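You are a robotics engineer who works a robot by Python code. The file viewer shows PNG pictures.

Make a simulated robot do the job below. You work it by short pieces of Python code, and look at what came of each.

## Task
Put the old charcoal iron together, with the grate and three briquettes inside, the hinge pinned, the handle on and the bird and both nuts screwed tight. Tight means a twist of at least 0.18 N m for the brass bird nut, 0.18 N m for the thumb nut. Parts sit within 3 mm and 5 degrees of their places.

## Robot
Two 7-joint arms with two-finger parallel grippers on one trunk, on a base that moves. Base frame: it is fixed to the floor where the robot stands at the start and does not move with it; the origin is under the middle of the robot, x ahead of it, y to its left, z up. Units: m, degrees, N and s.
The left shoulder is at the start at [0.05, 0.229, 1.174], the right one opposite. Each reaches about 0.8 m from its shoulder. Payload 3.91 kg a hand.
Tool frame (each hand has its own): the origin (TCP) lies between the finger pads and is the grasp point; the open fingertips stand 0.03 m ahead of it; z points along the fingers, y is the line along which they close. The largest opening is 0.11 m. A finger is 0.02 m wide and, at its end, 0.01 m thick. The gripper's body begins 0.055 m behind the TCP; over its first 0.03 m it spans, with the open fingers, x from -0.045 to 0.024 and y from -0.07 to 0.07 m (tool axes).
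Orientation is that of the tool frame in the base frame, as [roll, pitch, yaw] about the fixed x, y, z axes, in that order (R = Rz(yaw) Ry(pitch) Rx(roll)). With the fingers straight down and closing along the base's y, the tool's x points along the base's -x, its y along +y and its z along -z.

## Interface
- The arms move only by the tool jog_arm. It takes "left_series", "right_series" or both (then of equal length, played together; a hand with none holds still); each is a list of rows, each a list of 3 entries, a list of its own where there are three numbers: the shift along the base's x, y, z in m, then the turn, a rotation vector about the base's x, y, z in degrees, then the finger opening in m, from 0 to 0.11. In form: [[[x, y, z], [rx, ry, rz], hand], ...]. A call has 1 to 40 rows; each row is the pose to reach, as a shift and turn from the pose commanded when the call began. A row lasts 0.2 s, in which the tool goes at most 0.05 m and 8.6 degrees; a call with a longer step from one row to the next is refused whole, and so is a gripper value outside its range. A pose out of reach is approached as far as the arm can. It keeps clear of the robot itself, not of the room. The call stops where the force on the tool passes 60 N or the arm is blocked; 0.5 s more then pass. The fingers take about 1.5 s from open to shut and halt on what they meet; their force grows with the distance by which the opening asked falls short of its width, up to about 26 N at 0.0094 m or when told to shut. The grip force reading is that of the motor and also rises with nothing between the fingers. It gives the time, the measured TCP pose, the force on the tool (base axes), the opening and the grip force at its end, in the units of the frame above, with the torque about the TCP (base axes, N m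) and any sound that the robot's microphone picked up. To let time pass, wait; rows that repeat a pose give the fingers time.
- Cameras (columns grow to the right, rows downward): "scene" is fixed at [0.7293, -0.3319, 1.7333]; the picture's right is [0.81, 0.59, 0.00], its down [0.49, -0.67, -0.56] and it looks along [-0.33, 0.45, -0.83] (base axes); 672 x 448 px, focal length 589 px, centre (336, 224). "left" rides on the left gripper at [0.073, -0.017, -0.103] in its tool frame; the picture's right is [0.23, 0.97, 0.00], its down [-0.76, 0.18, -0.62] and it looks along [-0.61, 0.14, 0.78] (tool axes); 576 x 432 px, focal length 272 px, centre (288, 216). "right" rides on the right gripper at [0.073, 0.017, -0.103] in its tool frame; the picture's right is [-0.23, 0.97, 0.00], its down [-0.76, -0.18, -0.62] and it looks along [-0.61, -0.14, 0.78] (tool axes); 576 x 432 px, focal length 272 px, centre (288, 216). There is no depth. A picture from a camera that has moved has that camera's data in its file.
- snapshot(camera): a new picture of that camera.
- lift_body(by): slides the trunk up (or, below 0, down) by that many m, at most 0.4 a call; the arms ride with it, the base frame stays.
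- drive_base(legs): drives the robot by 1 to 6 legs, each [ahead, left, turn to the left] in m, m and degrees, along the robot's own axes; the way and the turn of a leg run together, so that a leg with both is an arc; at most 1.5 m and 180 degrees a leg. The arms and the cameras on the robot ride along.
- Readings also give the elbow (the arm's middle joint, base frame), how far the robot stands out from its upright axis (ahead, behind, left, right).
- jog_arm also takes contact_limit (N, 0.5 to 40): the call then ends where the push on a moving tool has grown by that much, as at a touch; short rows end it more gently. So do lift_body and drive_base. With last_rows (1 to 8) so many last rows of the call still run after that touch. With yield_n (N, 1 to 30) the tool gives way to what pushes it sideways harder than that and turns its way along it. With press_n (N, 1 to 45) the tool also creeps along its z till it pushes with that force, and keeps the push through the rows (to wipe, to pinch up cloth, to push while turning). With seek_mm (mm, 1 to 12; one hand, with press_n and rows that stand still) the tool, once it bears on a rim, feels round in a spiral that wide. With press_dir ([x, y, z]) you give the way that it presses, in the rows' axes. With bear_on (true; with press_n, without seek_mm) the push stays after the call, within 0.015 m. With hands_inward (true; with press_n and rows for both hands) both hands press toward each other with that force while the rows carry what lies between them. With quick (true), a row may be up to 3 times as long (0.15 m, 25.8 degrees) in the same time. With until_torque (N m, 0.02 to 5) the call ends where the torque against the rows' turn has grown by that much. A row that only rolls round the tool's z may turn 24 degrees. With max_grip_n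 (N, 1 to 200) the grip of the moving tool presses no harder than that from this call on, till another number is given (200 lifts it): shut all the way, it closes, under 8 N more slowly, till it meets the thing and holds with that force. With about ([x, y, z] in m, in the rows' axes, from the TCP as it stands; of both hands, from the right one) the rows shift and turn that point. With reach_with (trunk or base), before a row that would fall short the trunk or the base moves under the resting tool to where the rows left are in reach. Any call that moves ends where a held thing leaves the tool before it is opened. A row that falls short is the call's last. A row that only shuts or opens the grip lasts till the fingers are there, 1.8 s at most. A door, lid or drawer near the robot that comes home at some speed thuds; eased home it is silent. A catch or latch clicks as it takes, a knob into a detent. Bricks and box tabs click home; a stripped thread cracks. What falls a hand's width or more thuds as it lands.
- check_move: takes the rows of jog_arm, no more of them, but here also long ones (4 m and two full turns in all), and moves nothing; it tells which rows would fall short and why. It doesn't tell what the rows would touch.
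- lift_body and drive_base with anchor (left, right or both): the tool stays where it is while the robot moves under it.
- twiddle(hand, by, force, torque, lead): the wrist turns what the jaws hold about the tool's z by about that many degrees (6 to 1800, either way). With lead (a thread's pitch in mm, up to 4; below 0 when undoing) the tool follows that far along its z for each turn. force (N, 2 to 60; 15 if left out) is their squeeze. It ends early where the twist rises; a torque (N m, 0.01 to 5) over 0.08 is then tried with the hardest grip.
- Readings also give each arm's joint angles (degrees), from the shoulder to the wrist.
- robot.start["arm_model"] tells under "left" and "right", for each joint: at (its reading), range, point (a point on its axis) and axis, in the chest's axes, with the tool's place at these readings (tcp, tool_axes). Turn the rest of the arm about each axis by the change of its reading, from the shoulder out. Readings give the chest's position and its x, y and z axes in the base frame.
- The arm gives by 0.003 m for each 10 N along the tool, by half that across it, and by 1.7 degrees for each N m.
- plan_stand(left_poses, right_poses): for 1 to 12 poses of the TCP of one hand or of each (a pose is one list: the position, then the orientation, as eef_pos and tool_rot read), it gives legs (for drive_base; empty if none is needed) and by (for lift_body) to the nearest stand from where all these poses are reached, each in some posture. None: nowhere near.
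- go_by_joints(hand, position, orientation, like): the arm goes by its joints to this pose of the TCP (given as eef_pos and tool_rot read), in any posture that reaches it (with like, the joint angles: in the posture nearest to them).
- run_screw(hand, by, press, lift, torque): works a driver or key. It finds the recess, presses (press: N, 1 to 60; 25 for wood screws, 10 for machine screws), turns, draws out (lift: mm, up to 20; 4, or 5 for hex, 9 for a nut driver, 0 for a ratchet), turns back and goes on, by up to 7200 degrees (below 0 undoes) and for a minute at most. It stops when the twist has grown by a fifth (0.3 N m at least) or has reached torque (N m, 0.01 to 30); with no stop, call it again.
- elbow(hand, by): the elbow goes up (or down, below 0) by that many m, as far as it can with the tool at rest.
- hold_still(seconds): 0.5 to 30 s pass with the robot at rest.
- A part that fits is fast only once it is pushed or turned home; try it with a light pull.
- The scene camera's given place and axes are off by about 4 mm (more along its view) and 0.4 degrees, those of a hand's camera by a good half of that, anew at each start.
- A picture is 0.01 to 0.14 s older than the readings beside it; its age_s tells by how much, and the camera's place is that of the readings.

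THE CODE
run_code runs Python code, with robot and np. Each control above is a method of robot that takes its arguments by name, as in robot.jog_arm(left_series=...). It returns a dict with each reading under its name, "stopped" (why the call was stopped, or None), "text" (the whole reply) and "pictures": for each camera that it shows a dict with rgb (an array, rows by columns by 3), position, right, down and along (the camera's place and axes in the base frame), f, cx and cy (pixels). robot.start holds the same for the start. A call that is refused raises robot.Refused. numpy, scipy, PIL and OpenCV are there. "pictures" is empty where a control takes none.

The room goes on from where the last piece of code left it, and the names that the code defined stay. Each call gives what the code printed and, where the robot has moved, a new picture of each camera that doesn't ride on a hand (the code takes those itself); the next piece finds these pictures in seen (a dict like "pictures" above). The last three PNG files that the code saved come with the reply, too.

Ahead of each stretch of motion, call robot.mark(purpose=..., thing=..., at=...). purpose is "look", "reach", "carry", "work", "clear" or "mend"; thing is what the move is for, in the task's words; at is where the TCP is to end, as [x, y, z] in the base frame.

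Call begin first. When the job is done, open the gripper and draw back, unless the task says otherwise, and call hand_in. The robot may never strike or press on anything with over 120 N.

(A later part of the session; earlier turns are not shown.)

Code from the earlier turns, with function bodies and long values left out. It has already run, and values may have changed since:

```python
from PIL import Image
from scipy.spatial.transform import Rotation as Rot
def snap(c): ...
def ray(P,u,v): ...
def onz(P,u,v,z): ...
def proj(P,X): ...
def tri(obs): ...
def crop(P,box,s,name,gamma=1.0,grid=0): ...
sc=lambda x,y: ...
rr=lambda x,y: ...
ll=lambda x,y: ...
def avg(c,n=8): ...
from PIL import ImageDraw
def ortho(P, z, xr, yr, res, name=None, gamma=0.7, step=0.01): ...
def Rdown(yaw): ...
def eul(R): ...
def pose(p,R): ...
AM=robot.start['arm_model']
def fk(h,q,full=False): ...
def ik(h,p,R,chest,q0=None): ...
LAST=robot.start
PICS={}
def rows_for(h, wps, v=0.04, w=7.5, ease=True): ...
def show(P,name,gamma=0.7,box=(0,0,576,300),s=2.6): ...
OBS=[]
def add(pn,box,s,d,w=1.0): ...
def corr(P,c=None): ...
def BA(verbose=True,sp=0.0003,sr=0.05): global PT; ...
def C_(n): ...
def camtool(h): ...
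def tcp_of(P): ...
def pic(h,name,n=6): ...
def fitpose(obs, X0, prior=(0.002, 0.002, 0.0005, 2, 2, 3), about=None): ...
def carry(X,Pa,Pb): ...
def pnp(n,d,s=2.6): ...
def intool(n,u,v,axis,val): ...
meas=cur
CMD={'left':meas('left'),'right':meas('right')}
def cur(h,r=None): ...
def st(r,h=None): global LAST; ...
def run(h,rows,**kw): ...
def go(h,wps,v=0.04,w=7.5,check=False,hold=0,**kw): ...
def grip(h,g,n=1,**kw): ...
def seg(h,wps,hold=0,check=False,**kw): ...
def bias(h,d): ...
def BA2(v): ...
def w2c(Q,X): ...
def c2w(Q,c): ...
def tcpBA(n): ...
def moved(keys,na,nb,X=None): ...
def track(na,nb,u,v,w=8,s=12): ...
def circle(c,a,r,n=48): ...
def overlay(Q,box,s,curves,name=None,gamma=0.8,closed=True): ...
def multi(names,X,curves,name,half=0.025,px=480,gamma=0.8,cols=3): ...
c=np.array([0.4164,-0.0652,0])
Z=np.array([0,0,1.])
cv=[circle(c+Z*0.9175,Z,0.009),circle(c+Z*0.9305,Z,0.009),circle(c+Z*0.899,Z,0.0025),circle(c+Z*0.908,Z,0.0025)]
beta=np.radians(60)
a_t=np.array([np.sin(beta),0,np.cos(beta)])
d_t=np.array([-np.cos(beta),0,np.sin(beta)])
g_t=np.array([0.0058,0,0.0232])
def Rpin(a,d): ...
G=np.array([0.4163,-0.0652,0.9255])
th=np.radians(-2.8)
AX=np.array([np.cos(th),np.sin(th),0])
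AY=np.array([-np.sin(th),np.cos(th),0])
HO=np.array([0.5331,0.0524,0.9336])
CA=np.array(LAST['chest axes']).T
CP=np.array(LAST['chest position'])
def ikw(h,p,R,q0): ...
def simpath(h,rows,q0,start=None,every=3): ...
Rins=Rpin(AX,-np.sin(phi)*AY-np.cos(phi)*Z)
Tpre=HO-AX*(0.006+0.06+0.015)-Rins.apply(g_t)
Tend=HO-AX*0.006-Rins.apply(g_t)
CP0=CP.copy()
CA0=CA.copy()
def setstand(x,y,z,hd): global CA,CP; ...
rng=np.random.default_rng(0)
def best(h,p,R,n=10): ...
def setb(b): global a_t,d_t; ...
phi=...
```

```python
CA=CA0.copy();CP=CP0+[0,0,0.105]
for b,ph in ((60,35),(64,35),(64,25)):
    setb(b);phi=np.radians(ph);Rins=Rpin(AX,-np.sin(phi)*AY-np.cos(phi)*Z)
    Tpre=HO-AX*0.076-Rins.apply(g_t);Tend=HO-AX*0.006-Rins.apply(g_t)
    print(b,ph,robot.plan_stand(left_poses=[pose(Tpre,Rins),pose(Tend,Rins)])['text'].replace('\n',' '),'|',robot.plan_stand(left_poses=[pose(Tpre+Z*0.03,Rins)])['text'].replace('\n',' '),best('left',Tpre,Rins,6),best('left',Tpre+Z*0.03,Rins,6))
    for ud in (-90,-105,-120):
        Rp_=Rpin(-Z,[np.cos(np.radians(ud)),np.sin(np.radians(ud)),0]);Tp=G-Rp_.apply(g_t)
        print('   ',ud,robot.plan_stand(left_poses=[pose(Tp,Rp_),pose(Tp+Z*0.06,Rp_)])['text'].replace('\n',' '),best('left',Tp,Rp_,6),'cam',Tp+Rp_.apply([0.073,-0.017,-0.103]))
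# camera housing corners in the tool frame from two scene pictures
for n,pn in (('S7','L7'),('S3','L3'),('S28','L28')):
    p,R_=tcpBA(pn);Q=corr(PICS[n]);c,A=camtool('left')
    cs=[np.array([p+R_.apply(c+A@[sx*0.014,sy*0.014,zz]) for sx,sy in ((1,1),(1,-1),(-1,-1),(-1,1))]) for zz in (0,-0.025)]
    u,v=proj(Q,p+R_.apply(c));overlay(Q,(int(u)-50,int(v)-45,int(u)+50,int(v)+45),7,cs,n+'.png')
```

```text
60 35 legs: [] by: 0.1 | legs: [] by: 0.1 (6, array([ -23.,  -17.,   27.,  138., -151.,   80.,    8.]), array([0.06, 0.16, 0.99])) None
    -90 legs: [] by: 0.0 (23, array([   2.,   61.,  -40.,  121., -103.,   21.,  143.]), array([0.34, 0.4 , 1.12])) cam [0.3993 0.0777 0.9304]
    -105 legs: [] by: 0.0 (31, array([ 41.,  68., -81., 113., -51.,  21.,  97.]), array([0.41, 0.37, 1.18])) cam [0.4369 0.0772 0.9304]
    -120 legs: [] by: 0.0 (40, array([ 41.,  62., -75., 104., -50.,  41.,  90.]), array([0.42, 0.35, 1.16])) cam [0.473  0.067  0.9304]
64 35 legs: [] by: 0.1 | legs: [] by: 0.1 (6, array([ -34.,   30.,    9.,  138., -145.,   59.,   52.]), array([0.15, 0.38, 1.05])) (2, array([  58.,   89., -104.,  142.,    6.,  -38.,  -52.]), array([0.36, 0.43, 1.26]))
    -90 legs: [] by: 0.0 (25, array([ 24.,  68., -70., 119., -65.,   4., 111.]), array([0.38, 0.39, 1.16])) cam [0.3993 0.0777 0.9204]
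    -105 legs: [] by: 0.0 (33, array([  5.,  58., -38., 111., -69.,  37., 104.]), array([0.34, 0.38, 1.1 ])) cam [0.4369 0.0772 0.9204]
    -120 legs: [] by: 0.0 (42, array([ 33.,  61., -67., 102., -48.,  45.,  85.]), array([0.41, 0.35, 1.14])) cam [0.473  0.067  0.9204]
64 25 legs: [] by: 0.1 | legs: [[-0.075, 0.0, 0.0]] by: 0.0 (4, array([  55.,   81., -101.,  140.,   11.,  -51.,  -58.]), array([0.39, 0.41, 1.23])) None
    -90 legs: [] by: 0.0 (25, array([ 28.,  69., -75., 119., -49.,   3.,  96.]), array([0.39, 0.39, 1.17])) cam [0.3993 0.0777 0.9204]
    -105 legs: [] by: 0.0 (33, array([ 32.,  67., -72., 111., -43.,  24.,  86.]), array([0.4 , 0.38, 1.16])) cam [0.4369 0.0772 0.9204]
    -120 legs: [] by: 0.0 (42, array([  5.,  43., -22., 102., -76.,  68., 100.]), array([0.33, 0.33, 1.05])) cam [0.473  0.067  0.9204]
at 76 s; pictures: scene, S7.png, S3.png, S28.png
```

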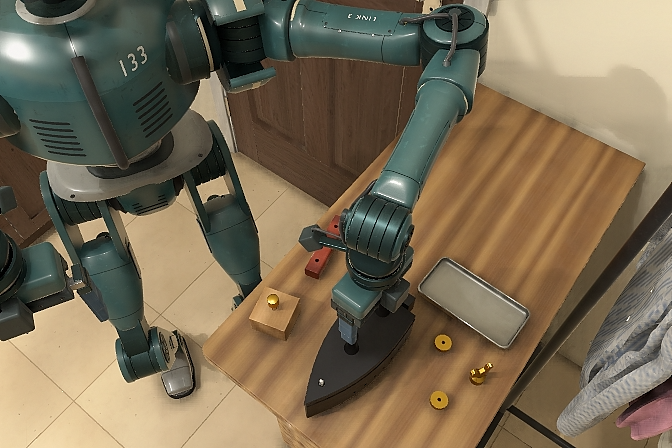

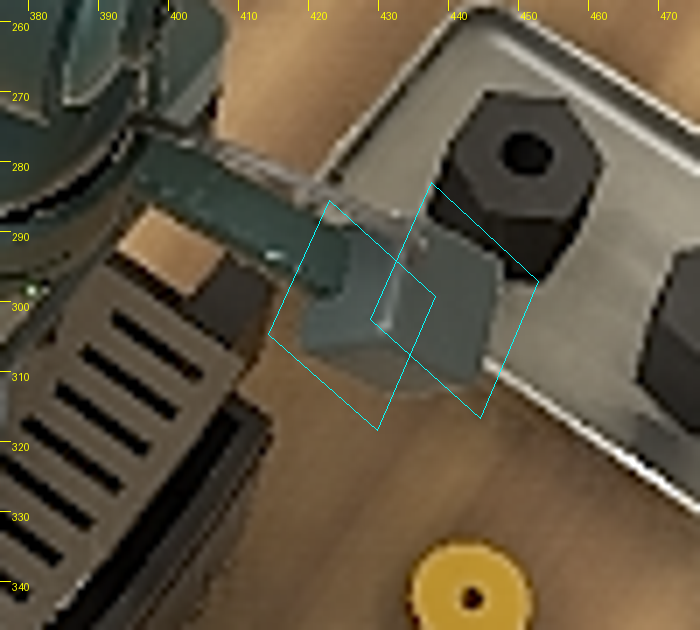

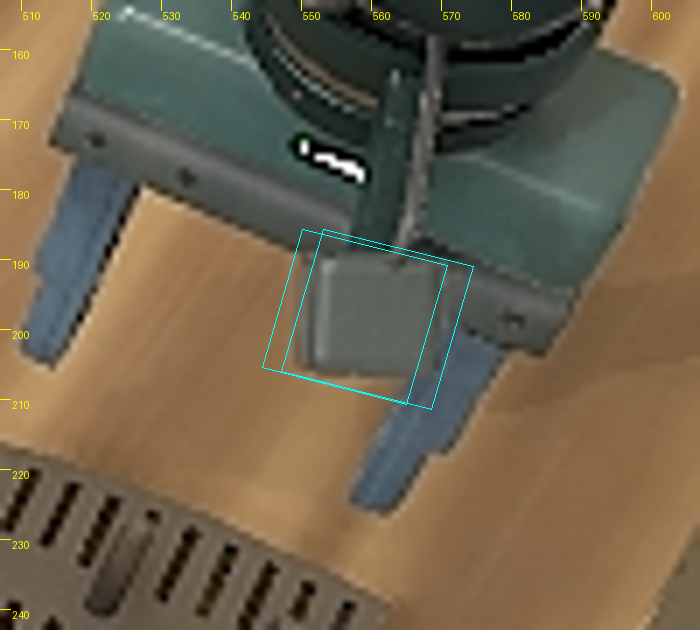

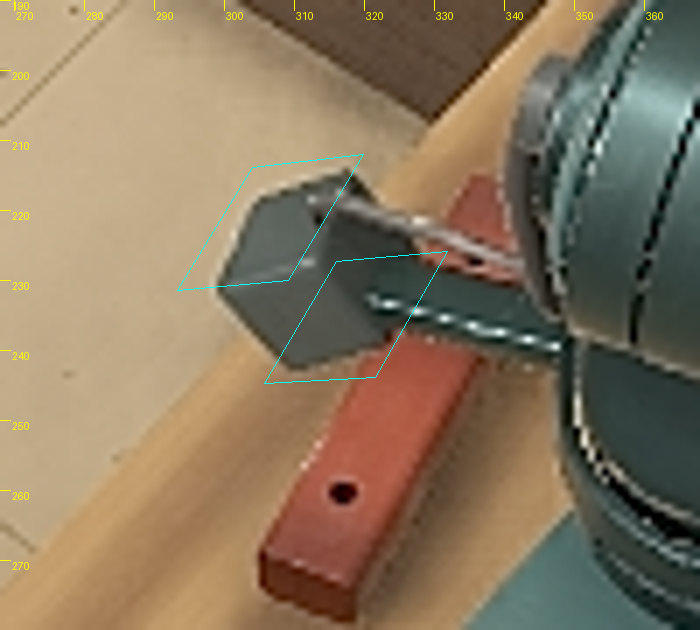

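```python
setb(60);phi=np.radians(36);Rins=Rpin(AX,-np.sin(phi)*AY-np.cos(phi)*Z)
Tpre=HO-AX*0.080-Rins.apply(g_t);Tend=HO-AX*0.006-Rins.apply(g_t)
def Rtilt(yaw,t): return Rot.from_euler('z',yaw,degrees=True)*Rot.from_euler('y',-t,degrees=True)*Rdown(0)
keep=CMD['left']
for hd,ud in ((-5,-90),(-5,-75),(0,-80)):
    setstand(0.032,0.002,1.174,hd);Rz=Rot.from_euler('z',hd+30,degrees=True)
    CMD['left']=(CP+Rz.apply(np.array([0.557,-0.022,1.06])-CP),Rz*keep[1])
    Rp_=Rtilt(ud,60);Tp=G-Rp_.apply(g_t)
    W=[([0.49,0.14,1.06],Rtilt(120,0)),([0.45,0.06,1.05],Rtilt(210,15)),(Tp-Rp_.apply([0,0,0.05])+Z*0.01,Rp_),(Tp,Rp_),(Tp+Z*0.06,Rp_),(Tpre+Z*0.03,Rins),(Tpre,Rins),(Tend,Rins)]
    print(hd,ud,np.degrees((Rp_*Rpin(-Z,[np.cos(np.radians(ud)),np.sin(np.radians(ud)),0]).inv()).magnitude()),np.degrees((Rins*Rp_.inv()).magnitude()))
    simpath('left',rows_for('left',W),LAST['left_joint angles'],every=4)
CMD['left']=keep
```

```text
-5 -90 1.282122581225823e-14 103.07453411478387
0 [ 108.   50. -100.  100.  -78.   92. -100.] 0.0 elbow [0.33 0.43 1.24] wrist [0.52 0.2  1.25]
4 [ 109.   48. -101.  102.  -77.   91.  -67.] 0.0 elbow [0.33 0.42 1.24] wrist [0.51 0.18 1.25]
8 [ 110.   46. -103.  103.  -76.   89.  -34.] 0.0 elbow [0.34 0.41 1.25] wrist [0.5  0.16 1.25]
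12 [ 112.   43. -104.  104.  -74.   87.   -1.] 0.0 elbow [0.34 0.4  1.26] wrist [0.49 0.14 1.25]
16 [ 113.   39. -106.  102.  -69.   87.   29.] 0.0 elbow [0.35 0.38 1.27] wrist [0.49 0.12 1.25]
20 [ 114.   35. -108.  101.  -62.   85.   59.] 0.0 elbow [0.36 0.36 1.27] wrist [0.5  0.1  1.24]
24 [ 115.   32. -111.  100.  -56.   79.   87.] 0.0 elbow [0.36 0.35 1.28] wrist [0.49 0.09 1.24]
28 [ 110.   38. -111.  105.  -51.   63.  105.] 0.0 elbow [0.36 0.38 1.25] wrist [0.49 0.12 1.2 ]
32 [ 102.   46. -113.  114.  -49.   38.  117.] 0.0 elbow [0.34 0.42 1.21] wrist [0.46 0.15 1.13]
36 [  93.   41. -119.  117.  -50.    8.  126.] 0.0 elbow [0.36 0.39 1.18] wrist [0.42 0.13 1.05]
40 [ 110.   38. -127.  121.  -54.    9.  128.] 0.0 elbow [0.36 0.38 1.25] wrist [0.42 0.12 1.11]
44 [ 128.   29. -145.  125.  -71.    1.  126.] 0.0 elbow [0.34 0.34 1.33] wrist [0.4  0.13 1.13]
48 [ 120.   42. -134.  131. -125.   24.  145.] 0.0 elbow [0.33 0.4  1.28] wrist [0.37 0.15 1.13]
52 [ 117.   47. -136.  137. -151.   35.  136.] 0.0 elbow [0.32 0.43 1.26] wrist [0.35 0.17 1.11]
55 [ 113.   41. -138.  120. -150.   23.  134.] 0.0 elbow [0.35 0.4  1.26] wrist [0.42 0.16 1.08]
-5 -75 1.242046308505191e-14 110.11054600105415
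0 [ 108.   50. -100.  100.  -78.   92. -100.] 0.0 elbow [0.33 0.43 1.24] wrist [0.52 0.2  1.25]
4 [ 109.   48. -101.  102.  -77.   91.  -66.] 0.0 elbow [0.33 0.42 1.24] wrist [0.51 0.18 1.25]
8 [ 110.   46. -103.  103.  -76.   89.  -33.] 0.0 elbow [0.34 0.41 1.25] wrist [0.5  0.16 1.25]
12 [ 112.   43. -104.  104.  -74.   87.   -0.] 0.0 elbow [0.34 0.4  1.26] wrist [0.49 0.14 1.25]
16 [ 113.   38. -106.  102.  -69.   87.   31.] 0.0 elbow [0.35 0.38 1.27] wrist [0.49 0.12 1.25]
20 [ 114.   35. -108.  101.  -62.   84.   60.] 0.0 elbow [0.36 0.36 1.27] wrist [0.5  0.1  1.24]
24 [ 115.   32. -111.  101.  -56.   79.   89.] 0.0 elbow [0.36 0.35 1.28] wrist [0.49 0.09 1.23]
28 [ 111.   39. -112.  108.  -53.   60.  110.] 0.0 elbow [0.35 0.39 1.26] wrist [0.48 0.12 1.2 ]
32 [ 108.   47. -118.  120.  -59.   32.  131.] 0.0 elbow [0.34 0.42 1.24] wrist [0.43 0.15 1.14]
36 [ 118.   35. -145.  131.  -44.  -18.  137.] 0.0 elbow [0.35 0.37 1.28] wrist [0.36 0.15 1.08]
40 [ 123.   25. -143.  128.  -37.  -20.  136.] 0.0 elbow [0.36 0.32 1.32] wrist [0.37 0.11 1.1 ]
44 [ 127.   28. -145.  129.  -19.  -13.   90.] 0.0 elbow [0.35 0.34 1.33] wrist [0.38 0.13 1.11]
48 [ 128.   32. -145.  132.   18.  -16.   23.] 0.0 elbow [0.34 0.36 1.33] wrist [0.37 0.14 1.12]
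52 [ 127.   37. -145.  136.   24.  -26.  -16.] 0.0 elbow [0.33 0.39 1.31] wrist [0.35 0.16 1.12]
56 [ 118.   38. -144.  125.   18.  -24.  -30.] 0.0 elbow [0.35 0.38 1.28] wrist [0.4  0.17 1.08]
57 [ 118.   36. -145.  120.   19.  -21.  -30.] 0.0 elbow [0.35 0.38 1.28] wrist [0.42 0.16 1.08]
0 -80 1.5002646427200557e-14 107.63962577037854
0 [ 108.   50. -100.  100.  -78.   92.  -99.] 0.0 elbow [0.29 0.45 1.24] wrist [0.5  0.24 1.25]
4 [ 109.   45. -101.  100.  -77.   90.  -65.] 0.0 elbow [0.3  0.44 1.24] wrist [0.5  0.21 1.25]
8 [ 110.   40. -102.  100.  -75.   88.  -32.] 0.0 elbow [0.32 0.42 1.25] wrist [0.49 0.17 1.25]
12 [ 111.   35. -104.   99.  -73.   86.    1.] 0.0 elbow [0.33 0.39 1.27] wrist [0.49 0.14 1.25]
16 [ 112.   30. -106.   97.  -67.   86.   31.] 0.0 elbow [0.34 0.37 1.27] wrist [0.49 0.11 1.25]
20 [ 113.   27. -108.   95.  -60.   84.   60.] 0.0 elbow [0.35 0.35 1.28] wrist [0.5  0.1  1.24]
24 [ 114.   25. -111.   95.  -54.   78.   89.] 0.0 elbow [0.35 0.34 1.29] wrist [0.49 0.09 1.23]
28 [ 109.   33. -112.  103.  -49.   59.  107.] 0.0 elbow [0.34 0.38 1.26] wrist [0.48 0.12 1.19]
32 [ 105.   40. -116.  115.  -51.   30.  124.] 0.0 elbow [0.33 0.42 1.23] wrist [0.43 0.15 1.13]
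36 [ 105.   31. -132.  121.  -48.   -8.  136.] 0.0 elbow [0.35 0.38 1.23] wrist [0.38 0.14 1.06]
40 [ 117.   26. -134.  122.  -47.   -6.  134.] 0.0 elbow [0.34 0.35 1.29] wrist [0.39 0.12 1.11]
44 [ 128.   20. -145.  124.  -54.   -8.  120.] 0.0 elbow [0.32 0.32 1.34] wrist [0.38 0.13 1.12]
48 [ 129.   23. -145.  128.   12.  -11.   24.] 0.0 elbow [0.32 0.34 1.34] wrist [0.37 0.15 1.12]
52 [ 127.   29. -145.  132.   17.  -24.  -15.] 0.0 elbow [0.31 0.37 1.33] wrist [0.35 0.16 1.11]
56 [ 118.   27. -145.  116.   14.  -17.  -21.] 0.0 elbow [0.34 0.36 1.29] wrist [0.42 0.16 1.08]
at 76 s; pictures: none, as the robot has not moved
```

```python
robot.mark(purpose='clear',thing='lid',at=[0.5565,-0.022,1.065])
grip('left',0.094)
pic('left','L32')
p=CMD['left'][0]
go('left',[([p[0],p[1],1.065],None)],v=0.025)
show(pic('left','L33'),'a.png',0.6)
crop(pic('scene','S33'),(290,265,430,425),7,'b.png',0.6,10)
crop(PICS['L33'],(320,60,410,170),10,'c.png',0.6,10)
```

```text
left pos [ 0.559  -0.0231  1.0069] err [ 2.5 -1.  -2.5] rot [-179.9    -0.09  177.33] F [0.0, -0.1, 0.0] M [0.0, 0.0, 0.0] gap 0.0944 grip 0.1 q [102.7, 50.7, -102.0, 101.0, -82.4, 86.4, -103.3]
  t 77.0 stopped: None
  > left_mean force: [-0.07, 0.2, -1.07]
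  > right_mean force: [-0.31, 0.21, -0.07]
left pos [ 0.5565 -0.0226  1.0628] err [ 0.  -0.5 -2.2] rot [180.    -0.2  177.36] F [0.4, 0.3, 0.0] M [0.01, -0.03, -0.01] gap 0.0944 grip 0.1 q [107.3, 50.1, -98.5, 99.3, -78.1, 93.0, -103.8]
  t 78.2 stopped: None
at 78 s; pictures: scene, a.png, b.png, c.png
```

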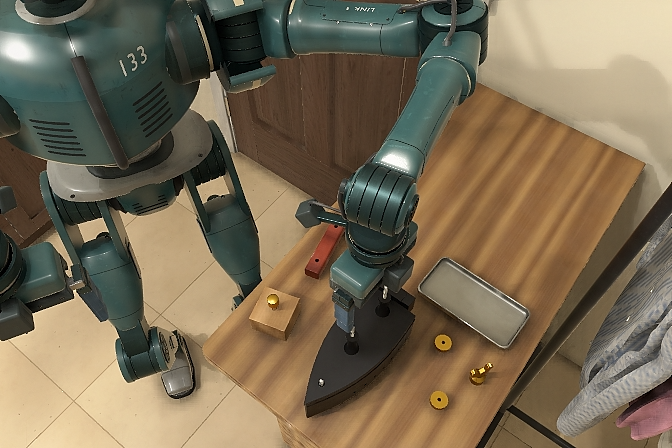

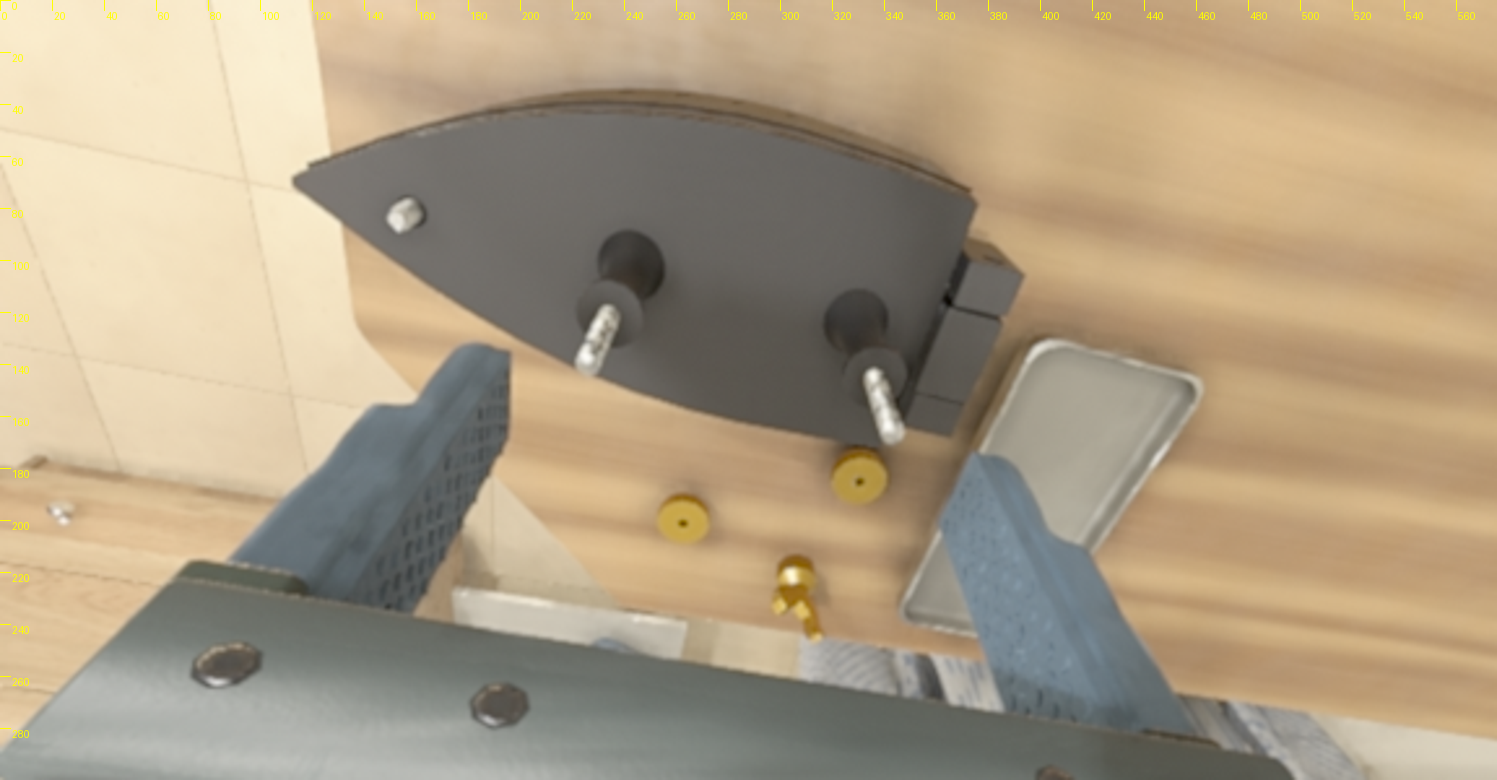

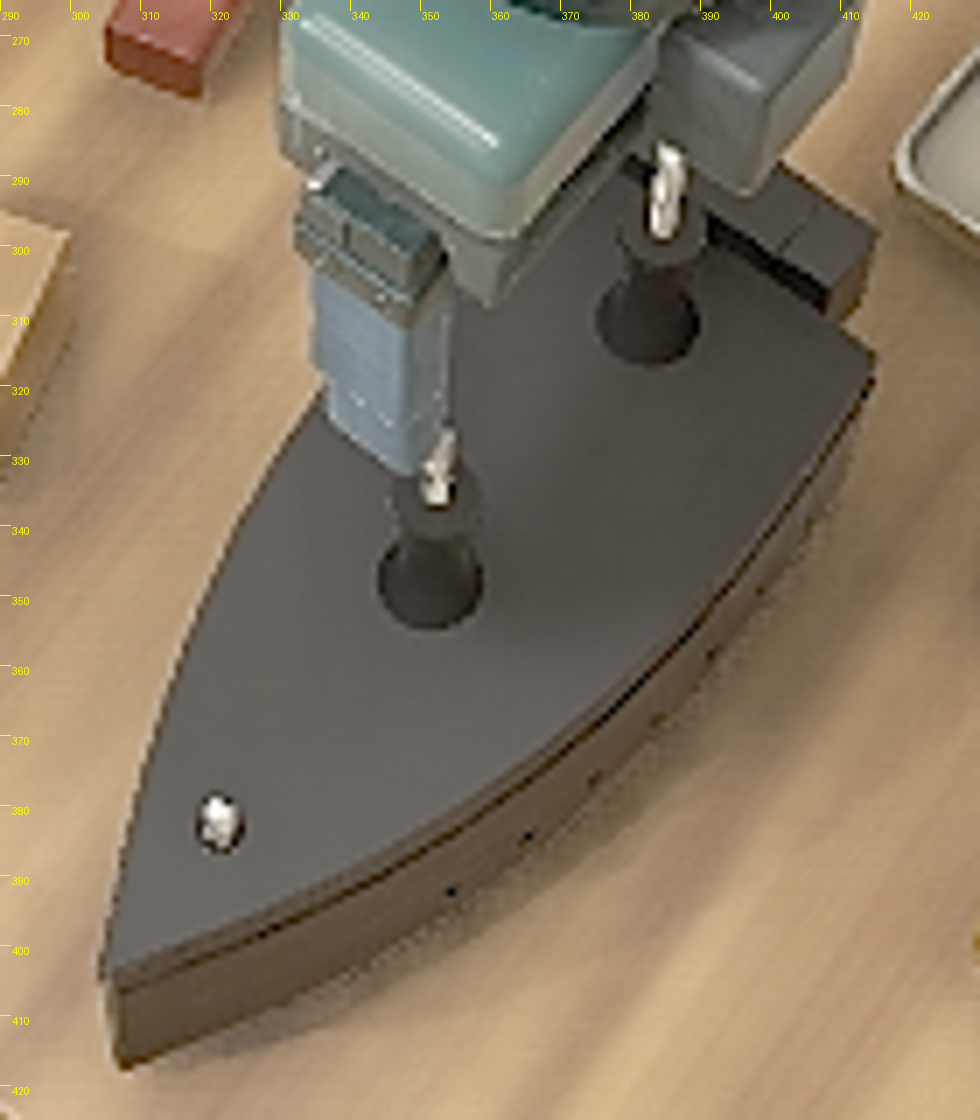

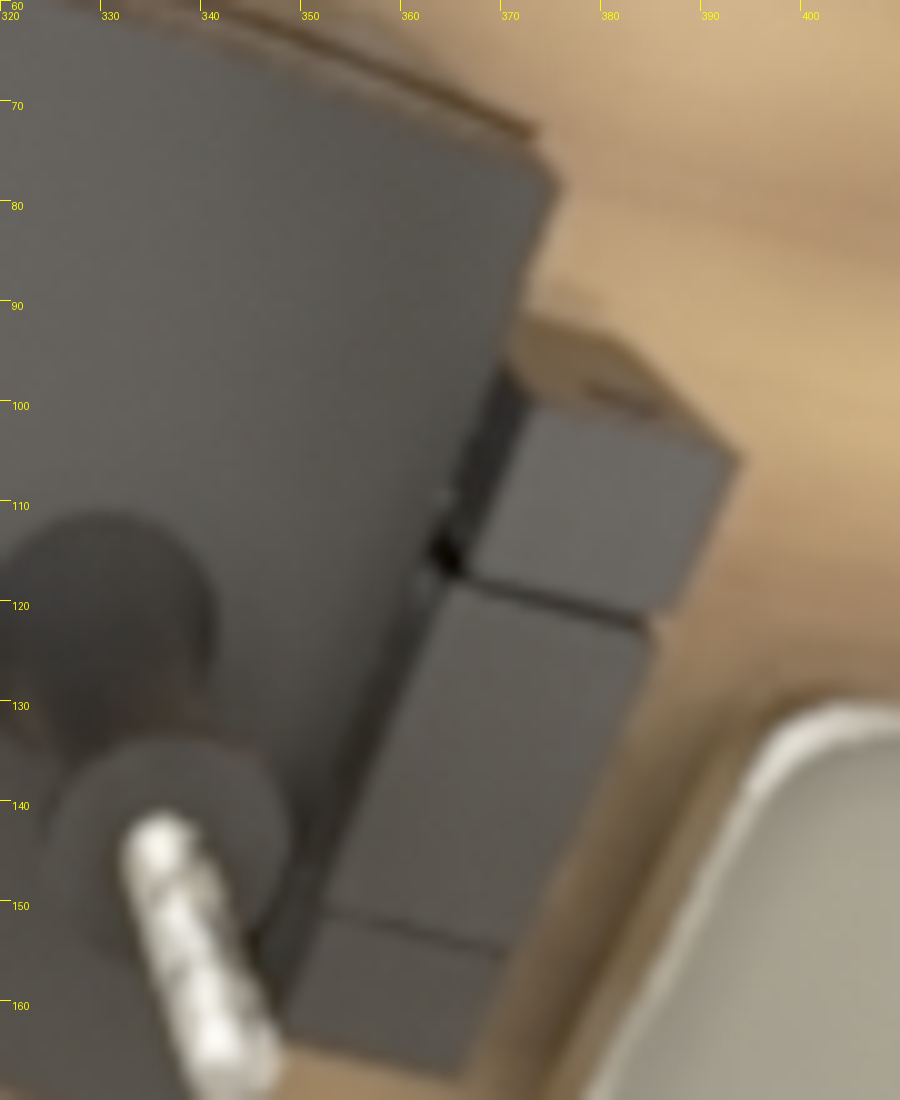

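```python
add('L33',(320,60),10,{'l1bo':(748,457),'l1fo':(535,401),'l1bi':(673,619),'l2bo':(463,1084),'l2fo':(280,1042),'Lc1':(567,184),'Kbi':(661,641)})
add('L33',(0,0),2.6,{'n2':(683,523),'n1':(859,481.5),'stud':(398,222),'S1':(587,365),'S2':(892,434),'C1':(609,315),'C2':(875,377),'Ltip':(292,182)})
robot.mark(purpose='reach',thing='hinge pin',at=[0.421,-0.0486,0.942])
r=robot.drive_base(legs=[[-0.04,-0.01,22]])
for h in ('left','right'): CMD[h]=((meas(h)[0]+r[h+'_eef_pos'])/2,meas(h)[1])
st(r)
CA=np.array(r['chest axes']).T;CP=np.array(r['chest position']);print(CP,r['robot x, y, heading'])
phi=np.radians(42);Rins=Rpin(AX,-np.sin(phi)*AY-np.cos(phi)*Z)
Tpre=HO-AX*0.080-Rins.apply(g_t);Tend=HO-AX*0.006-Rins.apply(g_t)
Rp_=Rtilt(-105,60);Tp=G-Rp_.apply(g_t)
W=[([0.47,0.11,1.065],Rtilt(115,0),0.07),([0.445,0.04,1.05],Rtilt(200,18),0.05),(Tp-Rp_.apply([0,0,0.035])+Z*0.008,Rp_,0.036)]
go('left',W,w=8.3,check=True)
W2=W+[(Tp,Rp_),(Tp+Z*0.06,Rp_),(Tpre+Z*0.03,Rins),(Tpre,Rins),(Tend,Rins)]
simpath('left',rows_for('left',W2),LAST['left_joint angles'],every=4)
p0,R0=CMD['left'];print(robot.check_move(left_series=[[(w[0]-p0).tolist(),(w[1]*R0.inv()).as_rotvec(degrees=True).tolist(),0.04] for w in W2])['text'])
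print([np.round(x[1]) for x in rows_for('left',W,w=8.3)])
```

```text
left pos [0.4895 0.1729 1.0617] err [-0.  -0.  -0.1] rot [-179.91   -0.02 -161.39] F [0.0, -0.2, 0.1] M [-0.05, 0.0, 0.01] gap 0.0944 grip 0.1 q [107.3, 50.1, -98.5, 99.3, -78.2, 93.0, -103.9]
right pos [ 0.3628 -0.1819  1.1415] err [ 0.3 -0.1 -0. ] rot [179.99   0.08 170.87] F [0.7, -0.2, -0.1] M [-0.02, 0.03, 0.03] gap 0.1099 grip 0.0 q [100.5, 35.9, -72.4, 107.1, -74.0, 109.7, -104.5]
  t 79.8 stopped: None
[-0.0102  0.0058  1.1713] [-0.0121, 0.0054, -9.0]
32 left hand would fall short: row 23, 24, 25, 26, 27, 28, 29, 30, 31, 32 (row 23: joint 7 at its end (1 is at the shoulder); short by 0.002 m and 93.0 degrees; another posture of the arm reaches the last pose; with reach_with the robot looks for a place from which the rows are in reach)
0 [ 107.   50.  -99.   99.  -78.   93. -100.] 0.0 elbow [0.31 0.41 1.23] wrist [0.49 0.17 1.25]
4 [ 109.   47. -100.  100.  -77.   92.  -67.] 0.0 elbow [0.32 0.4  1.24] wrist [0.48 0.15 1.25]
8 [ 110.   45. -102.  100.  -76.   90.  -35.] 0.0 elbow [0.32 0.39 1.25] wrist [0.48 0.13 1.25]
12 [ 112.   42. -103.  101.  -74.   88.   -3.] 0.0 elbow [0.33 0.38 1.26] wrist [0.47 0.11 1.25]
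16 [ 112.   36. -106.   96.  -68.   89.   26.] 0.0 elbow [0.34 0.35 1.26] wrist [0.48 0.09 1.25]
20 [ 112.   32. -108.   92.  -60.   88.   53.] 0.0 elbow [0.35 0.33 1.27] wrist [0.49 0.07 1.24]
24 [ 112.   30. -110.   90.  -53.   84.   80.] 0.0 elbow [0.35 0.32 1.27] wrist [0.5  0.06 1.23]
28 [ 103.   36. -109.   92.  -44.   69.   92.] 0.0 elbow [0.35 0.35 1.23] wrist [0.51 0.1  1.17]
32 [  92.   43. -107.   98.  -36.   47.  100.] 0.0 elbow [0.34 0.38 1.17] wrist [0.49 0.13 1.09]
36 [  92.   42. -107.  103.  -33.   35.  107.] 0.0 elbow [0.35 0.38 1.18] wrist [0.46 0.11 1.1 ]
40 [ 103.   45. -116.  111.  -53.   30.  103.] 0.0 elbow [0.33 0.39 1.22] wrist [0.44 0.13 1.12]
44 [ 115.   47. -129.  121.  -87.   22.  111.] 0.0 elbow [0.31 0.41 1.25] wrist [0.4  0.15 1.13]
48 [ 109.   57. -126.  130. -135.   29.  121.] 0.0 elbow [0.29 0.45 1.22] wrist [0.36 0.18 1.11]
52 [ 105.   51. -128.  114. -139.   19.  118.] 0.0 elbow [0.31 0.42 1.21] wrist [0.42 0.18 1.07]
left hand would fall short: row 2, 3, 4, 5, 6 (row 2: joint 7 at its end (1 is at the shoulder); short by 0.027 m and 96.0 degrees; another posture of the arm reaches the last pose; with reach_with the robot looks for a place from which the rows are in reach)
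[array([0., 0., 4.]), array([ 0.,  0., 12.]), array([ 0.,  0., 20.]), array([ 0.,  0., 28.]), array([ 0.,  0., 36.]), array([ 0.,  0., 45.]), array([ 0.,  0., 53.]), array([ 0.,  0., 61.]), array([ 0.,  0., 69.]), array([ 0.,  0., 77.]), array([ 0.,  0., 85.]), array([ 0.,  0., 93.]), array([  1.,   1., 101.]), array([  3.,   1., 109.]), array([  5.,   2., 117.]), array([  8.,   3., 125.]), array([ 10.,   4., 132.]), array([ 12.,   4., 140.]), array([ 15.,   5., 148.]), array([ 18.,   6., 156.]), array([ 20.,   7., 163.]), array([ 23.,   8., 171.]), array([ -26.,   -9., -177.]), array([ -30.,  -16., -170.]), array([ -34.,  -22., -163.]), array([ -37.,  -28., -155.]), array([ -40.,  -33., -147.]), array([ -42.,  -38., -139.]), array([ -45.,  -43., -131.]), array([ -47.,  -47., -123.]), array([ -49.,  -51., -114.]), array([ -49.,  -53., -110.])]
at 80 s; pictures: scene
```

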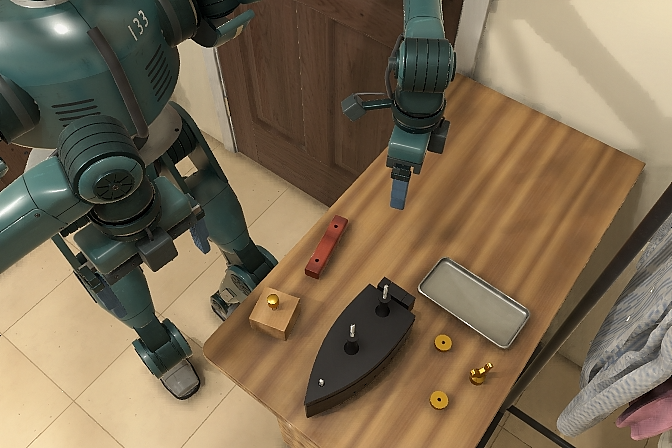

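```python
def unwrap(rows):
    prev=np.zeros(3)
    for r_ in rows:
        v=np.array(r_[1]);n=np.linalg.norm(v)
        if n>1e-6:
            alt=v/n*(n-360)
            if np.linalg.norm(alt-prev)<np.linalg.norm(v-prev): v=alt
        r_[1]=v.tolist();prev=v
    return rows
_rf=rows_for
def rows_for(*a,**k): return unwrap(_rf(*a,**k))
print(robot.check_move(left_series=rows_for('left',W2,v=0.06,w=12))['text'])
t=robot.check_move(left_series=rows_for('left',W,w=8.3))['text'];print(t)
if 'every row' in t:
    go('left',W,w=8.3)
    show(pic('left','L34'),'a.png',0.7)
    crop(pic('scene','S34'),(230,130,450,350),5,'b.png',0.7,10)
```

```text
every row is in reach
every row is in reach
left pos [ 0.4297 -0.0185  0.9672] err [ 1.1  0.8 -0.4] rot [179.84  59.94  74.6 ] F [0.0, -0.3, 0.1] M [-0.04, 0.0, 0.05] gap 0.0371 grip 0.0 q [86.3, 45.0, -105.1, 100.6, -33.6, 38.2, 101.1]
  t 86.7 stopped: None
at 87 s; pictures: scene, a.png, b.png
```

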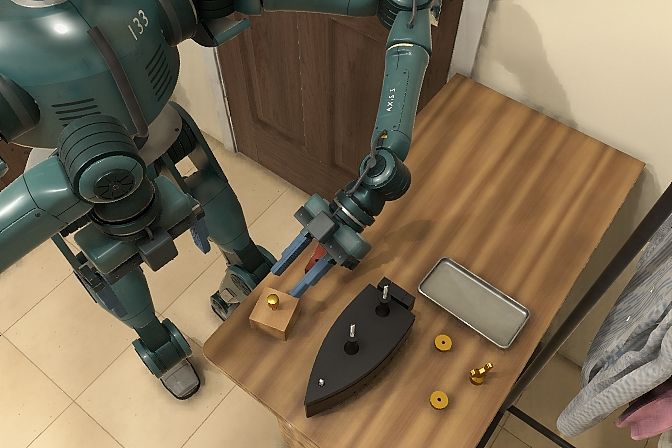

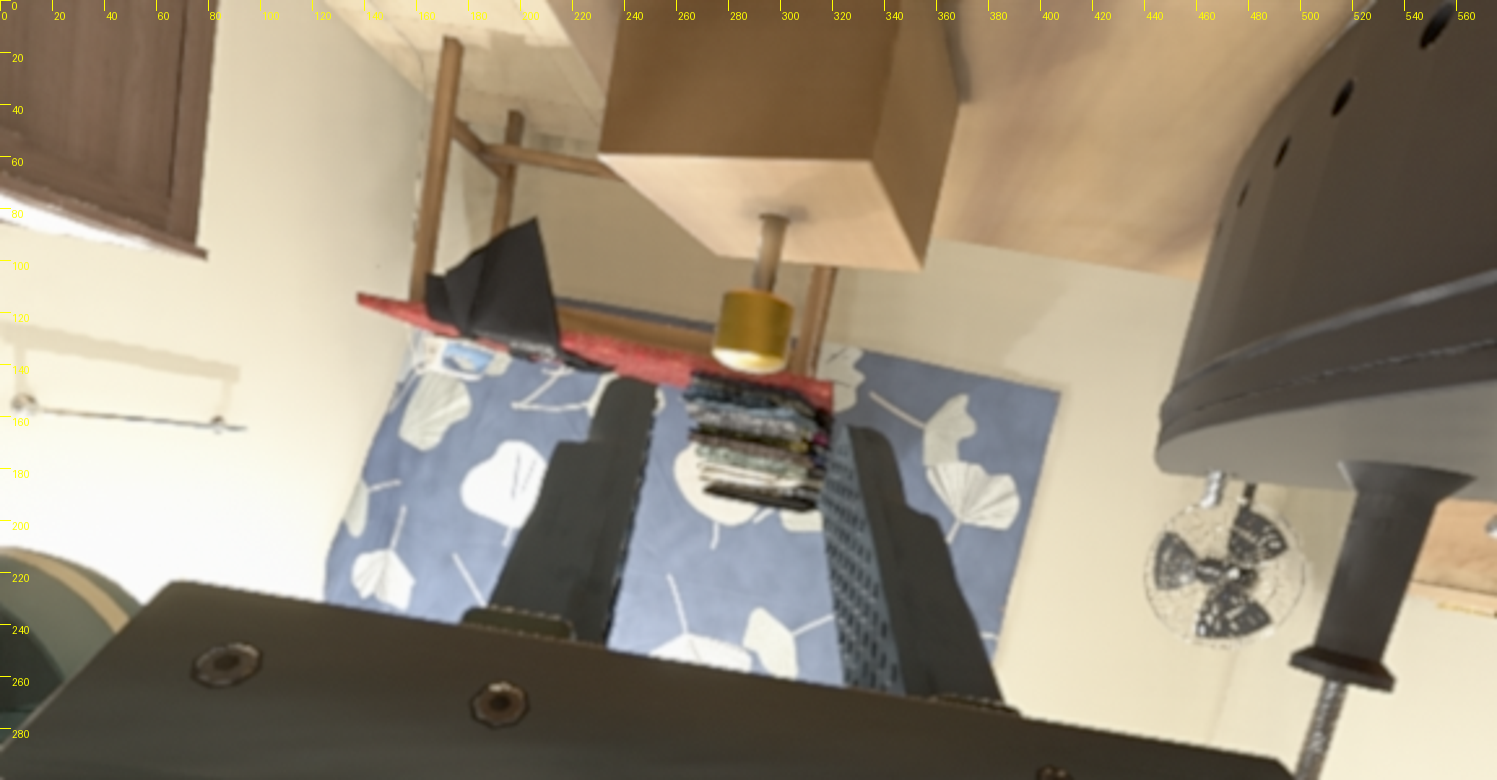

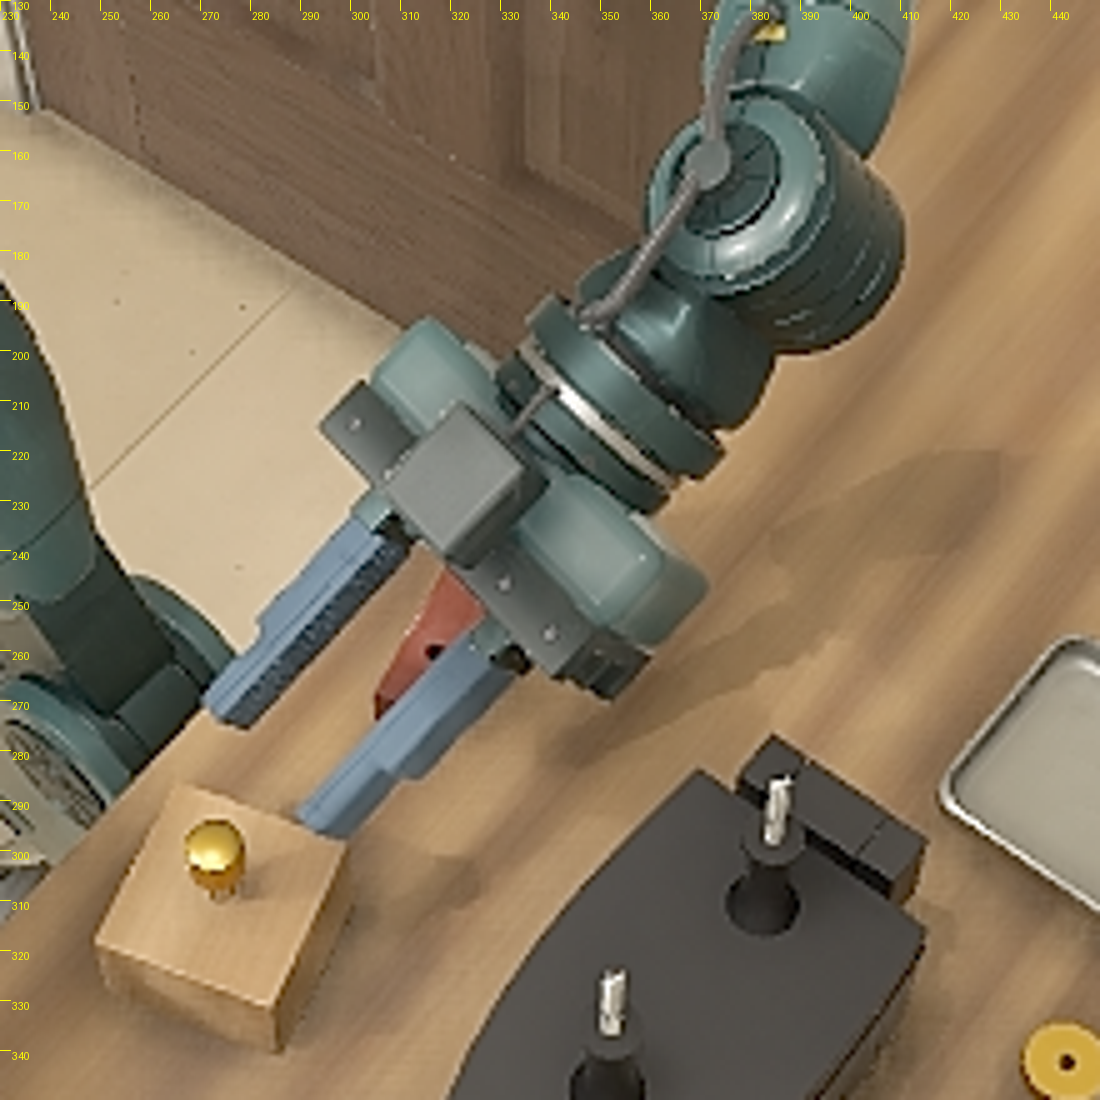

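```python
add('L34',(0,0),2.6,{'blkC':(871,160),'blkB':(923,271),'blkA':(716,254),'blkD':(597,154),'C1':(1336,679)})
add('S34',(230,130),5,{'S1':(615,980),'S2':(782,786),'C1':(611,1028),'C2':(774,836)})
add('L1',(235,70),5,{'blkD':(210,248)});add('L24',(0,0),2.6,{'blkD':(1490,279)},0.5)
BA2(['S1','S2','C1','C2','blkA','blkB','blkC','blkD'])
p,R_=tcpBA('L34');print(p,CMD['left'][0],R_.inv().apply(G-p))
c=np.array([0.4163,-0.0652,0])
cv=[circle(c+Z*0.9195,Z,0.0088),circle(c+Z*0.9315,Z,0.0088),circle(c+Z*0.8995,Z,0.003),circle(c+Z*0.908,Z,0.003)]
multi(['L34','L17','S34'],c+Z*0.917,cv,'a.png',px=520)
```

```text
rms 0.9407752809371499 fg [-0.0005  0.0005 -0.0008] fres [ 0.3  0.   0.9  0.1 -0.2  0.7 -0.2  0.2 -0.3 -0.7 -0.1 -0.3  0.1 -0.2 -0.1  0.  -0.3  0.2  0.4  0.4 -0.9 -0.1 -0.3  0. ]
left [0.51 0.82 1.76] [-0.05  0.2  -0.13] sd [0.18 0.49 0.57] [0.05 0.06 0.06]
right [1.06 2.19 2.19] [-0.19  0.03  0.17] sd [1.14 1.35 1.36] [0.17 0.14 0.13]
scene [-1.55 -2.34  2.78] [-0.34 -0.05 -0.13] sd [1.79 1.98 1.46] [0.12 0.11 0.08]
  out ('L2', 'l1bi') [-0.3 -1.2]
  out ('L2', 'l2fi') [-1.  -0.8]
  out ('L1', 'ci3') [-1.2  0. ]
  out ('S0', 'l2fi') [ 0.1 -0.9]
  out ('R0', 'b1') [-1.1  0.4]
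  out ('L6', 'ci1') [-1.2  0.1]
  out ('L9', 'l2fi') [-0.5  1.7]
  out ('L10', 'ci2') [ 0.2 -1.1]
  out ('L9', 'q1') [-0.4  1. ]
  out ('L12', 'blkC') [-1. -0.]
  out ('L16', 'pin') [-0.1 -1.1]
  out ('L1', 'hole1o') [ 1.5 -0.5]
  out ('L34', 'blkC') [-1.   0.6]
  out ('L1', 'blkD') [1.1 1. ]
  out ('L24', 'blkD') [23.6  0. ]
S1 [ 0.5566 -0.059   1.0085]
S2 [0.5608 0.0158 1.008 ]
C1 [ 0.5561 -0.0589  0.9761]
C2 [0.5602 0.0162 0.9754]
blkA [ 0.395  -0.1013  0.8996]
blkB [ 0.4527 -0.0861  0.8995]
blkC [ 0.4371 -0.0292  0.8996]
blkD [ 0.381  -0.0423  0.9002]
[ 0.4295 -0.0182  0.9671] [ 0.4286 -0.0193  0.9676] [ 0.0115 -0.0005  0.0631]
at 87 s; pictures: a.png
```

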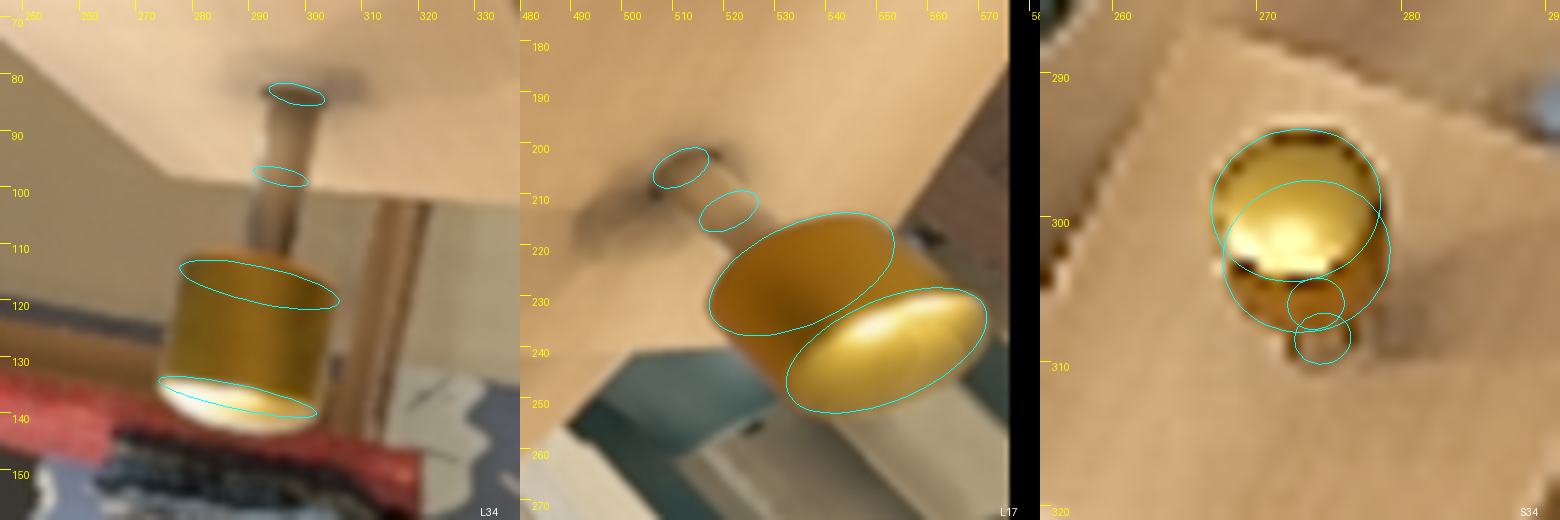

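```python
OBS[:]=[o for o in OBS if not (o[0]=='L24' and o[1]=='blkD')]
bias('left',[0.0007,0.0008,-0.0004])
go('left',[(Tp,Rp_,0.030)],v=0.012)
pic('left','L35')
P=PICS['L35'];Q=corr(P);gc=P['tp']+P['tR'].apply(g_t)
overlay(Q,(220,60,380,220),7,[circle(gc-Z*0.007,Z,0.009),circle(gc+Z*0.006,Z,0.009)],'a.png')
show(P,'b.png')
```

```text
left pos [ 0.4202 -0.047   0.9445] err [-0.5  1.6  2.3] rot [-179.95   60.07   74.89] F [0.4, -0.1, 0.5] M [0.02, -0.02, 0.01] gap 0.0314 grip 0.1 q [83.5, 39.9, -106.0, 99.1, -34.6, 33.7, 101.1]
  t 88.1 stopped: None
at 88 s; pictures: scene, a.png, b.png
```

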